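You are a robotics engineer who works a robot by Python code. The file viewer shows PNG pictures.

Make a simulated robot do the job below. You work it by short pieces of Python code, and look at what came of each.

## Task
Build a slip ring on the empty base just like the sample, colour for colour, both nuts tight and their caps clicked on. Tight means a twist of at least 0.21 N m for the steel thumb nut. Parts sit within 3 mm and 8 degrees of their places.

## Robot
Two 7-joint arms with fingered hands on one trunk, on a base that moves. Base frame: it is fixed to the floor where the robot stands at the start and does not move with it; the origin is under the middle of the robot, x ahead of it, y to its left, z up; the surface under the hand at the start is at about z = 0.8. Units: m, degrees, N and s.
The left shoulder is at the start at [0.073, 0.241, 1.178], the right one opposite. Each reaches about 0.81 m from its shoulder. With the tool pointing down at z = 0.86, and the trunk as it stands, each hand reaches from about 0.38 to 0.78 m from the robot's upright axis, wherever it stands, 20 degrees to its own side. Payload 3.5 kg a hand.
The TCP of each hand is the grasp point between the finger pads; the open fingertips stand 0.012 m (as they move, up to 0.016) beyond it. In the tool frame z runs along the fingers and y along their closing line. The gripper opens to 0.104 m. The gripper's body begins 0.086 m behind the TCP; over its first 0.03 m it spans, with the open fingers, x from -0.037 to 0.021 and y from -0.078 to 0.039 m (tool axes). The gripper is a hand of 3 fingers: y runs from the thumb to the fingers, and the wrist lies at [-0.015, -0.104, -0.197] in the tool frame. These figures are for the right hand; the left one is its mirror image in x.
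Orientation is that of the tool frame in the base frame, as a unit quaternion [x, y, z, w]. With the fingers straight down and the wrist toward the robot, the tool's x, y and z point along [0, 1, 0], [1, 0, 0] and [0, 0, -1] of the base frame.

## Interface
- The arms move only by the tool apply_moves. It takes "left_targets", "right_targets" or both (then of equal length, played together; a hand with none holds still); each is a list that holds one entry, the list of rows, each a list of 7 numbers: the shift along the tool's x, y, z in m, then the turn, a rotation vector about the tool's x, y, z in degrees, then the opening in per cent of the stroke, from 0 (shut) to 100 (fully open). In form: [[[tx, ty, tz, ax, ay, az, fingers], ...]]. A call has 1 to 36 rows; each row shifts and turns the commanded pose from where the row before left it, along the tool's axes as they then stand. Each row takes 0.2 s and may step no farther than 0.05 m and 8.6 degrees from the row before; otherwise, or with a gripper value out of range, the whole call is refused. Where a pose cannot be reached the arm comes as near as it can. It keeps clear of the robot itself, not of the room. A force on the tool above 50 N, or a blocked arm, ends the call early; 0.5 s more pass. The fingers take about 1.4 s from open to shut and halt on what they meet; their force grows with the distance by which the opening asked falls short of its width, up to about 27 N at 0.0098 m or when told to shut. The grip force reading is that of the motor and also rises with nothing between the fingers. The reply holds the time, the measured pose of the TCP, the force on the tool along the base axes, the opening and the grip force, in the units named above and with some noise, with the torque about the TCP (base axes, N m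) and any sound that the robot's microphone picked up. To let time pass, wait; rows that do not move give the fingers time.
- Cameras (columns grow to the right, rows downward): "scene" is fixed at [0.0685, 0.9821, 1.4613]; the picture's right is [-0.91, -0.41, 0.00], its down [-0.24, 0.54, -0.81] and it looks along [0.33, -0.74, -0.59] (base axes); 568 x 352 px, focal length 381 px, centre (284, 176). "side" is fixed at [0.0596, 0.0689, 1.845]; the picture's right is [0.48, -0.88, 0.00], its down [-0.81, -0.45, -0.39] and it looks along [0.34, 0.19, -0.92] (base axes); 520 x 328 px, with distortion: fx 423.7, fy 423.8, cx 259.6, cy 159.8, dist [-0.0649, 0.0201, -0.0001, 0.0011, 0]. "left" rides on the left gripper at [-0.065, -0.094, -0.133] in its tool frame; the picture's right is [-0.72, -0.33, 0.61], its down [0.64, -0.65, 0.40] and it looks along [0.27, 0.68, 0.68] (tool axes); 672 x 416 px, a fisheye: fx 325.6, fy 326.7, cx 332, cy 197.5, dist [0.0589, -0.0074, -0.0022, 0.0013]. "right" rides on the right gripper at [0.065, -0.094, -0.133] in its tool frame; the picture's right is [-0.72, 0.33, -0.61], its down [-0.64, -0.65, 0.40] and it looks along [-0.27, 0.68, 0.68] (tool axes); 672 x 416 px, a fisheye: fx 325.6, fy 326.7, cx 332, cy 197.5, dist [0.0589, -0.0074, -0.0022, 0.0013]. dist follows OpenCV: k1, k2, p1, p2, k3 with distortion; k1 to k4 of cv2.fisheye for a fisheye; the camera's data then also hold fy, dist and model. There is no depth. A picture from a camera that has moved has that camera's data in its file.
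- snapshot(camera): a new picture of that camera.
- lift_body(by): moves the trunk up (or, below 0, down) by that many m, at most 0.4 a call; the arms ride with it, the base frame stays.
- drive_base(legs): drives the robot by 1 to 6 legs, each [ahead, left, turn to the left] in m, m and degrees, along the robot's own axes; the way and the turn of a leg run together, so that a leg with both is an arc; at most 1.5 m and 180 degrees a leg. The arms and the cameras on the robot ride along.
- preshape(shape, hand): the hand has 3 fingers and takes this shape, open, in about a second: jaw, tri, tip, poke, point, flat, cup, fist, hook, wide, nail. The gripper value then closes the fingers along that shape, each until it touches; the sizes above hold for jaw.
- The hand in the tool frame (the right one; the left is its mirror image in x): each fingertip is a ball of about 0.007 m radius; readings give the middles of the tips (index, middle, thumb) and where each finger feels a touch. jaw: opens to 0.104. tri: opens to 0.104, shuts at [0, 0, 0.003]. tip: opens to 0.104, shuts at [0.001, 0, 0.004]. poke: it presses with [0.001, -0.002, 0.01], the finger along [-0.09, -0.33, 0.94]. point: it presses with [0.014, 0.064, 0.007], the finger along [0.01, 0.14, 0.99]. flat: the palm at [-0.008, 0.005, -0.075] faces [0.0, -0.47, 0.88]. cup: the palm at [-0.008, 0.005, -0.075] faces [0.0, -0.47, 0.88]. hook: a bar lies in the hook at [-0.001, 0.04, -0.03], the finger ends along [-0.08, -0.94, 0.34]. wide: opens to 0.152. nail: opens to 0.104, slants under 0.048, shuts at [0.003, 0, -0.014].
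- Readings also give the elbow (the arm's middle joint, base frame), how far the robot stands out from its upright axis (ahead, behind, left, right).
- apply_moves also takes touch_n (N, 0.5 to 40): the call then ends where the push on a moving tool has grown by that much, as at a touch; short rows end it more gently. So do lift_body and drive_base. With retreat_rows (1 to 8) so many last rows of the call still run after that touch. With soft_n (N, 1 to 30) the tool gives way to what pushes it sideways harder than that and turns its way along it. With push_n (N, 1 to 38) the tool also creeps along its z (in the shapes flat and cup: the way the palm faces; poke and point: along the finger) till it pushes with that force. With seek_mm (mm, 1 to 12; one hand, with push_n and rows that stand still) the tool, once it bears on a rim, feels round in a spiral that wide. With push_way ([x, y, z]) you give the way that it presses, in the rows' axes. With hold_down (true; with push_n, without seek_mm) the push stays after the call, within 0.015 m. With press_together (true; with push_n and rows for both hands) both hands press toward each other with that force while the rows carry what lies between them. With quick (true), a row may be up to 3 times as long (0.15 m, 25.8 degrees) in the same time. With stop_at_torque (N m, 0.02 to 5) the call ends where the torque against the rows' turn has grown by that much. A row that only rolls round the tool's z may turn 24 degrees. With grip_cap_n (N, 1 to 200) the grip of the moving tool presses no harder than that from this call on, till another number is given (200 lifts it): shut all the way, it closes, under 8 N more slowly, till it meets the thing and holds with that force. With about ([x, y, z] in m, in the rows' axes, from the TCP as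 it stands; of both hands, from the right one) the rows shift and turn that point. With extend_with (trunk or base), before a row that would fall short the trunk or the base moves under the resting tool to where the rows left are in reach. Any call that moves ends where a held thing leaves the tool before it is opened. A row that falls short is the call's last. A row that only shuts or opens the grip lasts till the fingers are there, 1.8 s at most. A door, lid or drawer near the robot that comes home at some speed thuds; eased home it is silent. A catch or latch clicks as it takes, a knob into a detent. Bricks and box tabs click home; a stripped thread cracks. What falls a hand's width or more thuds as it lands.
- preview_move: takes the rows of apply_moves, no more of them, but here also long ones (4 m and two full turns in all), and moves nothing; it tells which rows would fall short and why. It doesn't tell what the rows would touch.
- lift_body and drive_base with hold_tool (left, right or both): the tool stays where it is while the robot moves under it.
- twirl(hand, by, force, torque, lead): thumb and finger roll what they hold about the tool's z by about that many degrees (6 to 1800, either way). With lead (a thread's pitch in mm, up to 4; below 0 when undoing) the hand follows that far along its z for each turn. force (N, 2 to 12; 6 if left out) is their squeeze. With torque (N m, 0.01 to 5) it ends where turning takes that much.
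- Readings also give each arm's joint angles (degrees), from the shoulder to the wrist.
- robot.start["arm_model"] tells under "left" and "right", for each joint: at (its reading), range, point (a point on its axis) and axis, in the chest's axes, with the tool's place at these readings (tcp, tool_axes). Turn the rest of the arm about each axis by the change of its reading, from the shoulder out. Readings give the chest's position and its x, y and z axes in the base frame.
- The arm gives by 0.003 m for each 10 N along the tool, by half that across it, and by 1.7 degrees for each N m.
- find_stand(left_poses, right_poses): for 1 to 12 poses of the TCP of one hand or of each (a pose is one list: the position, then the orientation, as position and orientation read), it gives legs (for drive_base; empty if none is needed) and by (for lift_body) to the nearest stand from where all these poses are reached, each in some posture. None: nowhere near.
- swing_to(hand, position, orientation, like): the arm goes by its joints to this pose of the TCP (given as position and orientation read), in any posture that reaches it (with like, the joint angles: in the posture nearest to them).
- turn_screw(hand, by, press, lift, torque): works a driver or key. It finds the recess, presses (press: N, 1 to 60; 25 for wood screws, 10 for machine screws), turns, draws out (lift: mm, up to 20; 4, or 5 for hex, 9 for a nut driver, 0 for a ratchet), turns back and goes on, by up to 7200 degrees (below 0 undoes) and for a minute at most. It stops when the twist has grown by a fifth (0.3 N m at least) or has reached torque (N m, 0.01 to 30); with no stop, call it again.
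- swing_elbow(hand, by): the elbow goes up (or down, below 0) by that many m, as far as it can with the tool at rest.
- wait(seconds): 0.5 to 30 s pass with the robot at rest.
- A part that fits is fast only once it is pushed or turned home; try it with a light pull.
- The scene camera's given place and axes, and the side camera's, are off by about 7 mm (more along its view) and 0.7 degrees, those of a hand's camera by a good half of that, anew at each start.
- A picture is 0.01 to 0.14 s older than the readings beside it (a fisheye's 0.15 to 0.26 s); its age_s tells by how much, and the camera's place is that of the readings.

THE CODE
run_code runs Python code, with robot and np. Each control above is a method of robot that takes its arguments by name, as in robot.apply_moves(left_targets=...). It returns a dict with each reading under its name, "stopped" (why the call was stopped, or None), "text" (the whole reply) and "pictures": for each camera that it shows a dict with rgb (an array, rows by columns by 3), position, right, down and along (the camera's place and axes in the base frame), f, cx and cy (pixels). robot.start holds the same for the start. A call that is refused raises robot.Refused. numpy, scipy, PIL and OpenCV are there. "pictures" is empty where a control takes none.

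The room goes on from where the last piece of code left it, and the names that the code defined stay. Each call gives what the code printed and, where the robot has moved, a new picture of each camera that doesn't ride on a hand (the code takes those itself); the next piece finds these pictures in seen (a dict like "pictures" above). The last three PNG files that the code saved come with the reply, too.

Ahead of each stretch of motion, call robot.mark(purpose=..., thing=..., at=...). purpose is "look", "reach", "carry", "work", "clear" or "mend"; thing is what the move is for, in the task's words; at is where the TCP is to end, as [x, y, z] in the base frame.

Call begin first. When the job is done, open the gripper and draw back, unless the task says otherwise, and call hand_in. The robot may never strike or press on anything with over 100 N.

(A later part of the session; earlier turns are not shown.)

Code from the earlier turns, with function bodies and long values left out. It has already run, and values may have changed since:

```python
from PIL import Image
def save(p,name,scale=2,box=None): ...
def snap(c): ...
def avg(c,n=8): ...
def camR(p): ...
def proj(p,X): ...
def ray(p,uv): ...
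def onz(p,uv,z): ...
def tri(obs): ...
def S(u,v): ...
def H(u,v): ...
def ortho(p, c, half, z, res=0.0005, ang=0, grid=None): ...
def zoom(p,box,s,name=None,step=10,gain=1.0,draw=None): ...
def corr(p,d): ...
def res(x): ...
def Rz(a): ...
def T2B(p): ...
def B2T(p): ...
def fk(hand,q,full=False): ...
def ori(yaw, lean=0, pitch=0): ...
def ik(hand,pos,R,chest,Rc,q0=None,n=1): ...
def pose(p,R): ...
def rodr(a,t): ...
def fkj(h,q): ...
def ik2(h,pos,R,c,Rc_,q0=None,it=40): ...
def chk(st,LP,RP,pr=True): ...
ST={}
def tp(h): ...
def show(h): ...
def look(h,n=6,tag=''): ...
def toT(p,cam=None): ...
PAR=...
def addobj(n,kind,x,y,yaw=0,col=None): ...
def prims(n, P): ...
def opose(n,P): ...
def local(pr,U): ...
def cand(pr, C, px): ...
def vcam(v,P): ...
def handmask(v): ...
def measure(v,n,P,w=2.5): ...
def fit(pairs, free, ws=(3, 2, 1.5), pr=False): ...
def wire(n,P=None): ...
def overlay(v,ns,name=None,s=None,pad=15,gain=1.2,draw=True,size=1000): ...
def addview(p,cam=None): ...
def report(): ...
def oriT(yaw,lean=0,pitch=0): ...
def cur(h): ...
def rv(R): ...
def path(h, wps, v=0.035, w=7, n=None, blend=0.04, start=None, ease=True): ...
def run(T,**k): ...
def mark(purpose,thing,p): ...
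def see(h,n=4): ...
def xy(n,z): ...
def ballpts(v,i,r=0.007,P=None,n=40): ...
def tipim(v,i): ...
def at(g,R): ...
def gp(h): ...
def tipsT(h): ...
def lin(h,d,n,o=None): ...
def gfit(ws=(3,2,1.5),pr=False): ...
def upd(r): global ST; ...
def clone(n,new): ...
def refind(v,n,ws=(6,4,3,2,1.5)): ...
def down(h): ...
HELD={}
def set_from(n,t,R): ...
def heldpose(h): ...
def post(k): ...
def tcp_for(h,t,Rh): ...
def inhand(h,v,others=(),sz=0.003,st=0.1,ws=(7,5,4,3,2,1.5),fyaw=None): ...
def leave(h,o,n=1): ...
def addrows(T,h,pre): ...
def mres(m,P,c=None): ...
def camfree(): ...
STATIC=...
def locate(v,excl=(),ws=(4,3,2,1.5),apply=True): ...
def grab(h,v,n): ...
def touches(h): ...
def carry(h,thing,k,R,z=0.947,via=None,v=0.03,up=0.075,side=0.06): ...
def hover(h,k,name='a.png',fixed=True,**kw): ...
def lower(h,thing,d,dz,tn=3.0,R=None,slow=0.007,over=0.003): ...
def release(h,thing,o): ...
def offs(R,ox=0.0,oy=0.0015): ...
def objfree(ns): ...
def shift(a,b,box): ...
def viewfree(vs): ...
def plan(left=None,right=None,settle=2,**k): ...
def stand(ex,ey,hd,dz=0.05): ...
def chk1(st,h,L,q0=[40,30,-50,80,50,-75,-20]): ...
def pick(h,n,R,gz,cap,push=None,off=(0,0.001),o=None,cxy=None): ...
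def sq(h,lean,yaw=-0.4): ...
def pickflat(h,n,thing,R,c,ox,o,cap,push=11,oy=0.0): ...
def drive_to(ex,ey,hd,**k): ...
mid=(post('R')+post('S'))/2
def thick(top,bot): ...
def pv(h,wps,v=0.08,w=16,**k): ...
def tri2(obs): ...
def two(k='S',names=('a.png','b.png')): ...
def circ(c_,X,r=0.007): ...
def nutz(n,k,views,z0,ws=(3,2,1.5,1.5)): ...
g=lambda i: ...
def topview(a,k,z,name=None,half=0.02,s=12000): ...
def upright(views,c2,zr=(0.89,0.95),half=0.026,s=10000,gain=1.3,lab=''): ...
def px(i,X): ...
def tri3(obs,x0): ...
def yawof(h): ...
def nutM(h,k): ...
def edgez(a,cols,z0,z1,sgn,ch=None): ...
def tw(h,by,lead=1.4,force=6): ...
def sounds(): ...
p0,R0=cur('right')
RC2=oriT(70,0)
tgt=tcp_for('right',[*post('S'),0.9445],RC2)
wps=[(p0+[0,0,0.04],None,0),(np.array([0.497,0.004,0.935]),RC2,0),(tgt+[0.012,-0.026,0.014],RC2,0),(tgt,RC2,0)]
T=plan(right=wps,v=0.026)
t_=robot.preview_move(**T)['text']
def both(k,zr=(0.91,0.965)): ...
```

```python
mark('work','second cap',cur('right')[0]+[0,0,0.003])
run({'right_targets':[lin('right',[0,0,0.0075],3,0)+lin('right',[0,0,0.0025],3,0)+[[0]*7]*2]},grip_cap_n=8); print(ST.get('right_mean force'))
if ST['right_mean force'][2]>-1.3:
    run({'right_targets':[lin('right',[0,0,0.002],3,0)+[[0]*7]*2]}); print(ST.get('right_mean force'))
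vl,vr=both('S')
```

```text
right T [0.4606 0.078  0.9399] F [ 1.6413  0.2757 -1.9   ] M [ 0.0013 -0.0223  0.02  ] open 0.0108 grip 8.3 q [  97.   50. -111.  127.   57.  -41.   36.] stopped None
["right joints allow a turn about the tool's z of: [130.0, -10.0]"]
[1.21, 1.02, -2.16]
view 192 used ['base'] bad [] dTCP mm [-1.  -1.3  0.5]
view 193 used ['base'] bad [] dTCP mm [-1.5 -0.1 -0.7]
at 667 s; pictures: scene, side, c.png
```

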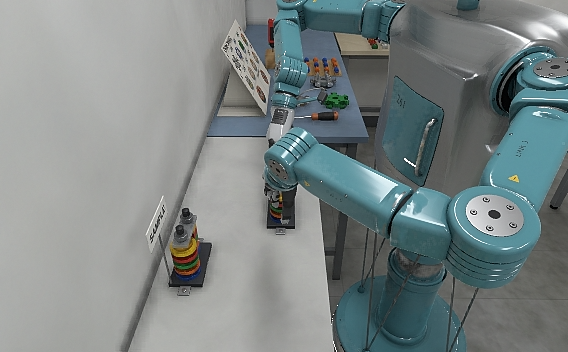

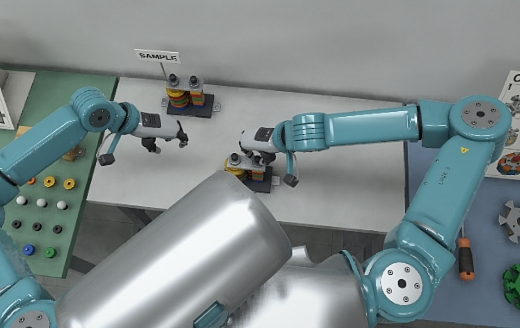

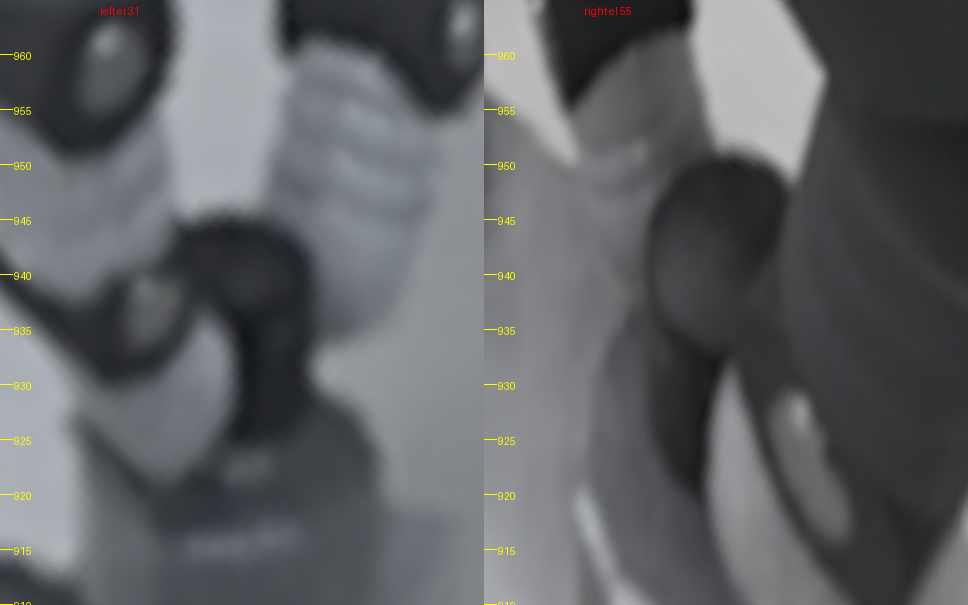

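```python
p0,R0=cur('right'); end=np.array([0.51,-0.06,0.975]); mark('clear','second cap',end)
run({'right_targets':[[[0,0,0,0,0,0,28]]]})
p0,R0=cur('right'); T=plan(right=[(p0+[0,-0.001,0.03],None,30),(p0+[0.02,-0.05,0.042],oriT(78,0),45),(end,oriT(88,0),60)],v=0.025); t_=robot.preview_move(**T)['text']; print(t_)
if 'fall short' not in t_:
    run(T); vl=see('left',10); vl['skip']={'base':(1,2,3,4)}; locate(vl); vr=see('right',10); vr['skip']={'base':(1,2,3,4)}; locate(vr)
    Image.fromarray(np.hstack([upright([vl],mid,zr=(0.78,0.99),half=0.07,s=4000,lab='left'),upright([vr],mid,zr=(0.78,0.99),half=0.07,s=4000,lab='right')])).save('a.png')
    Image.fromarray(np.hstack([upright([a],post(k),zr=(0.90,0.955),half=0.018,s=8000,lab=a['cam']+k) for a,k in ((vl,'R'),(vl,'S'),(vr,'R'),(vr,'S'))])).save('b.png')
    zoom(avg('side',8),(150,60,310,200),6,'c.png')
```

```text
right T [0.4598 0.0783 0.941 ] F [ 0.801   0.0919 -0.9   ] M [0.0118 0.0276 0.03  ] open 0.0298 grip 0.0 q [  97.   50. -111.  127.   57.  -41.   36.] stopped None
["right joints allow a turn about the tool's z of: [130.0, -10.0]"]
every row is in reach
right fingertips at the last pose, as now bent (base frame): [[0.485, 0.167, 0.971], [0.503, 0.146, 1.025], [0.501, 0.126, 0.972]]
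right T [ 0.5102 -0.0599  0.9745] F [0.3677 0.604  0.4   ] M [-0.0039 -0.0092  0.    ] open 0.0607 grip 0.0 q [ 105.   72. -111.  115.  111.  -47.  -42.] stopped None
["right joints allow a turn about the tool's z of: [170.0, -160.0]"]
view 194 used ['base'] bad [] dTCP mm [-1.1 -1.3  0.5]
view 195 used ['base'] bad [] dTCP mm [-0.5 -0.  -0. ]
at 671 s; pictures: scene, side, a.png, b.png, c.png
```

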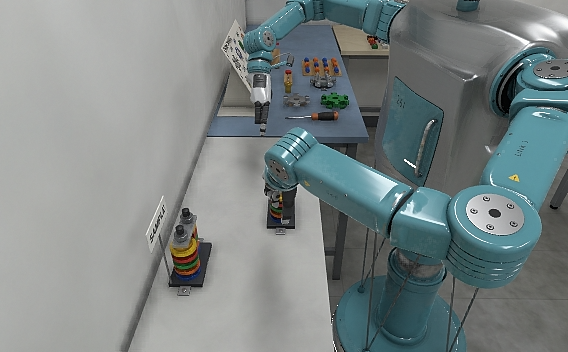

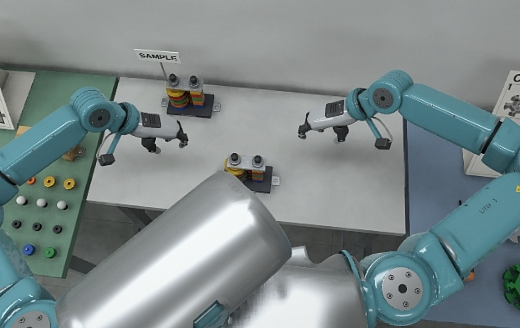

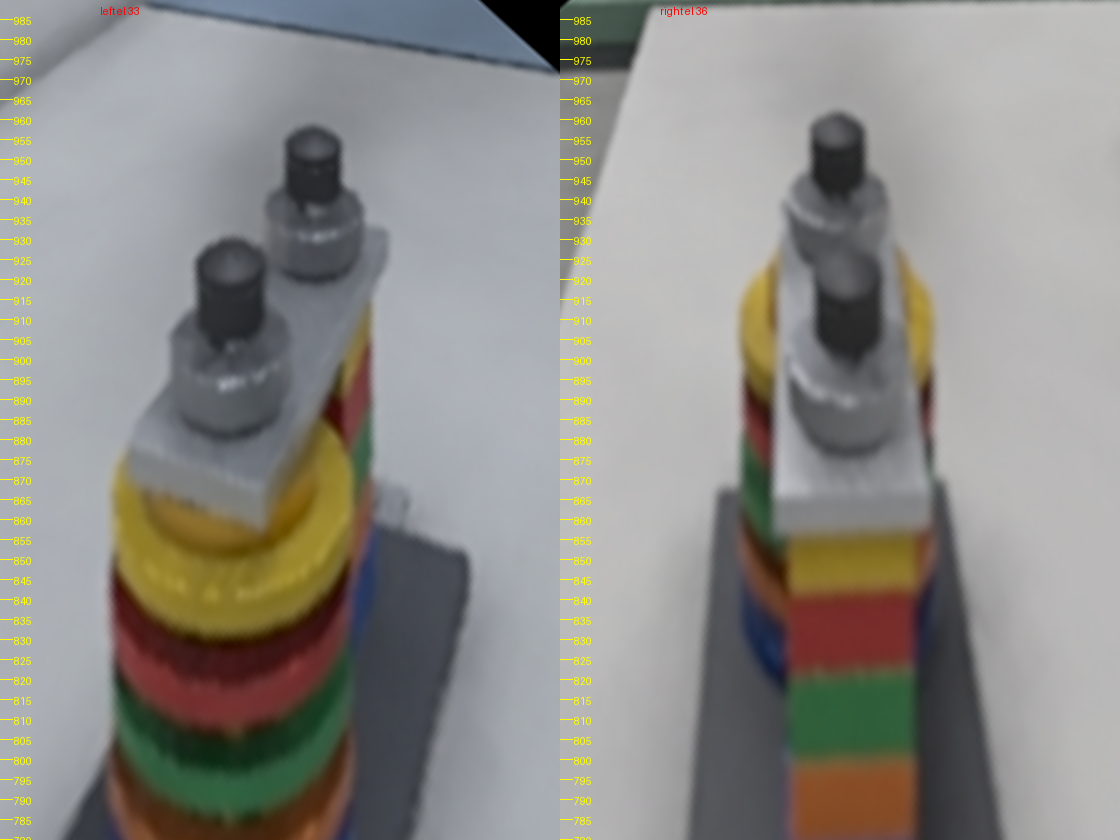

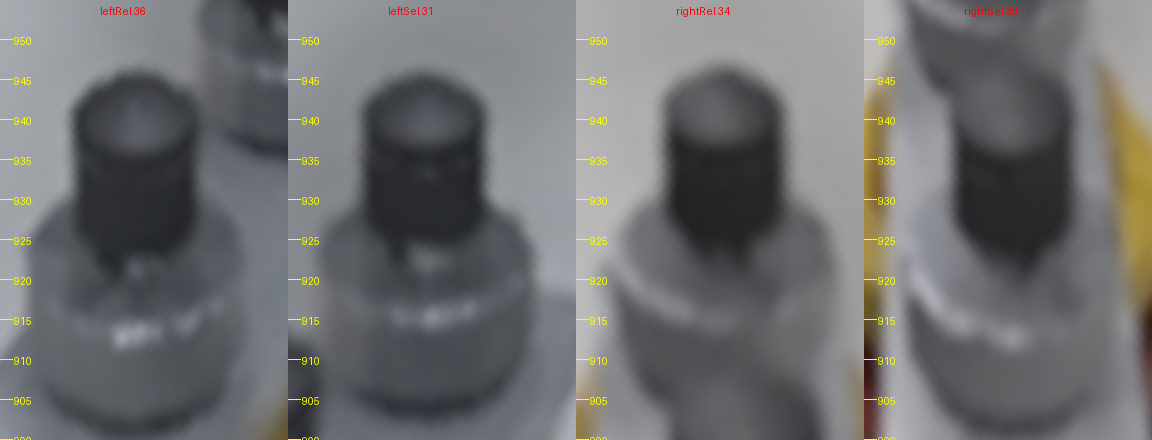

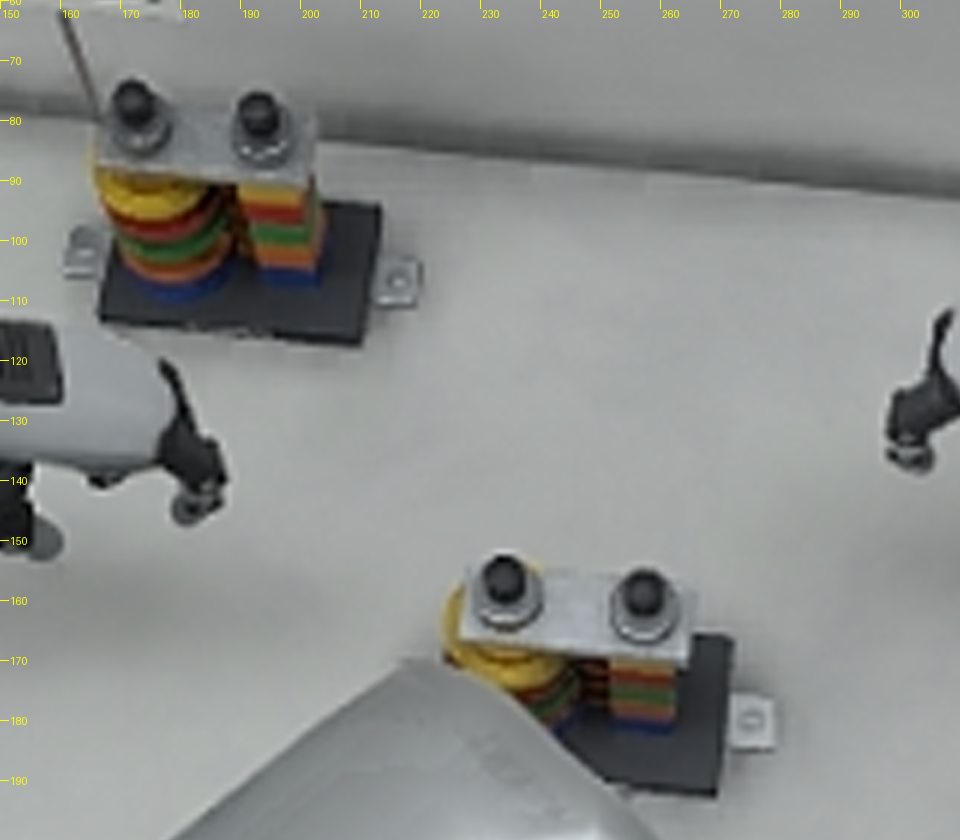

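Request:
hand_in()

```text
Handed in.
```

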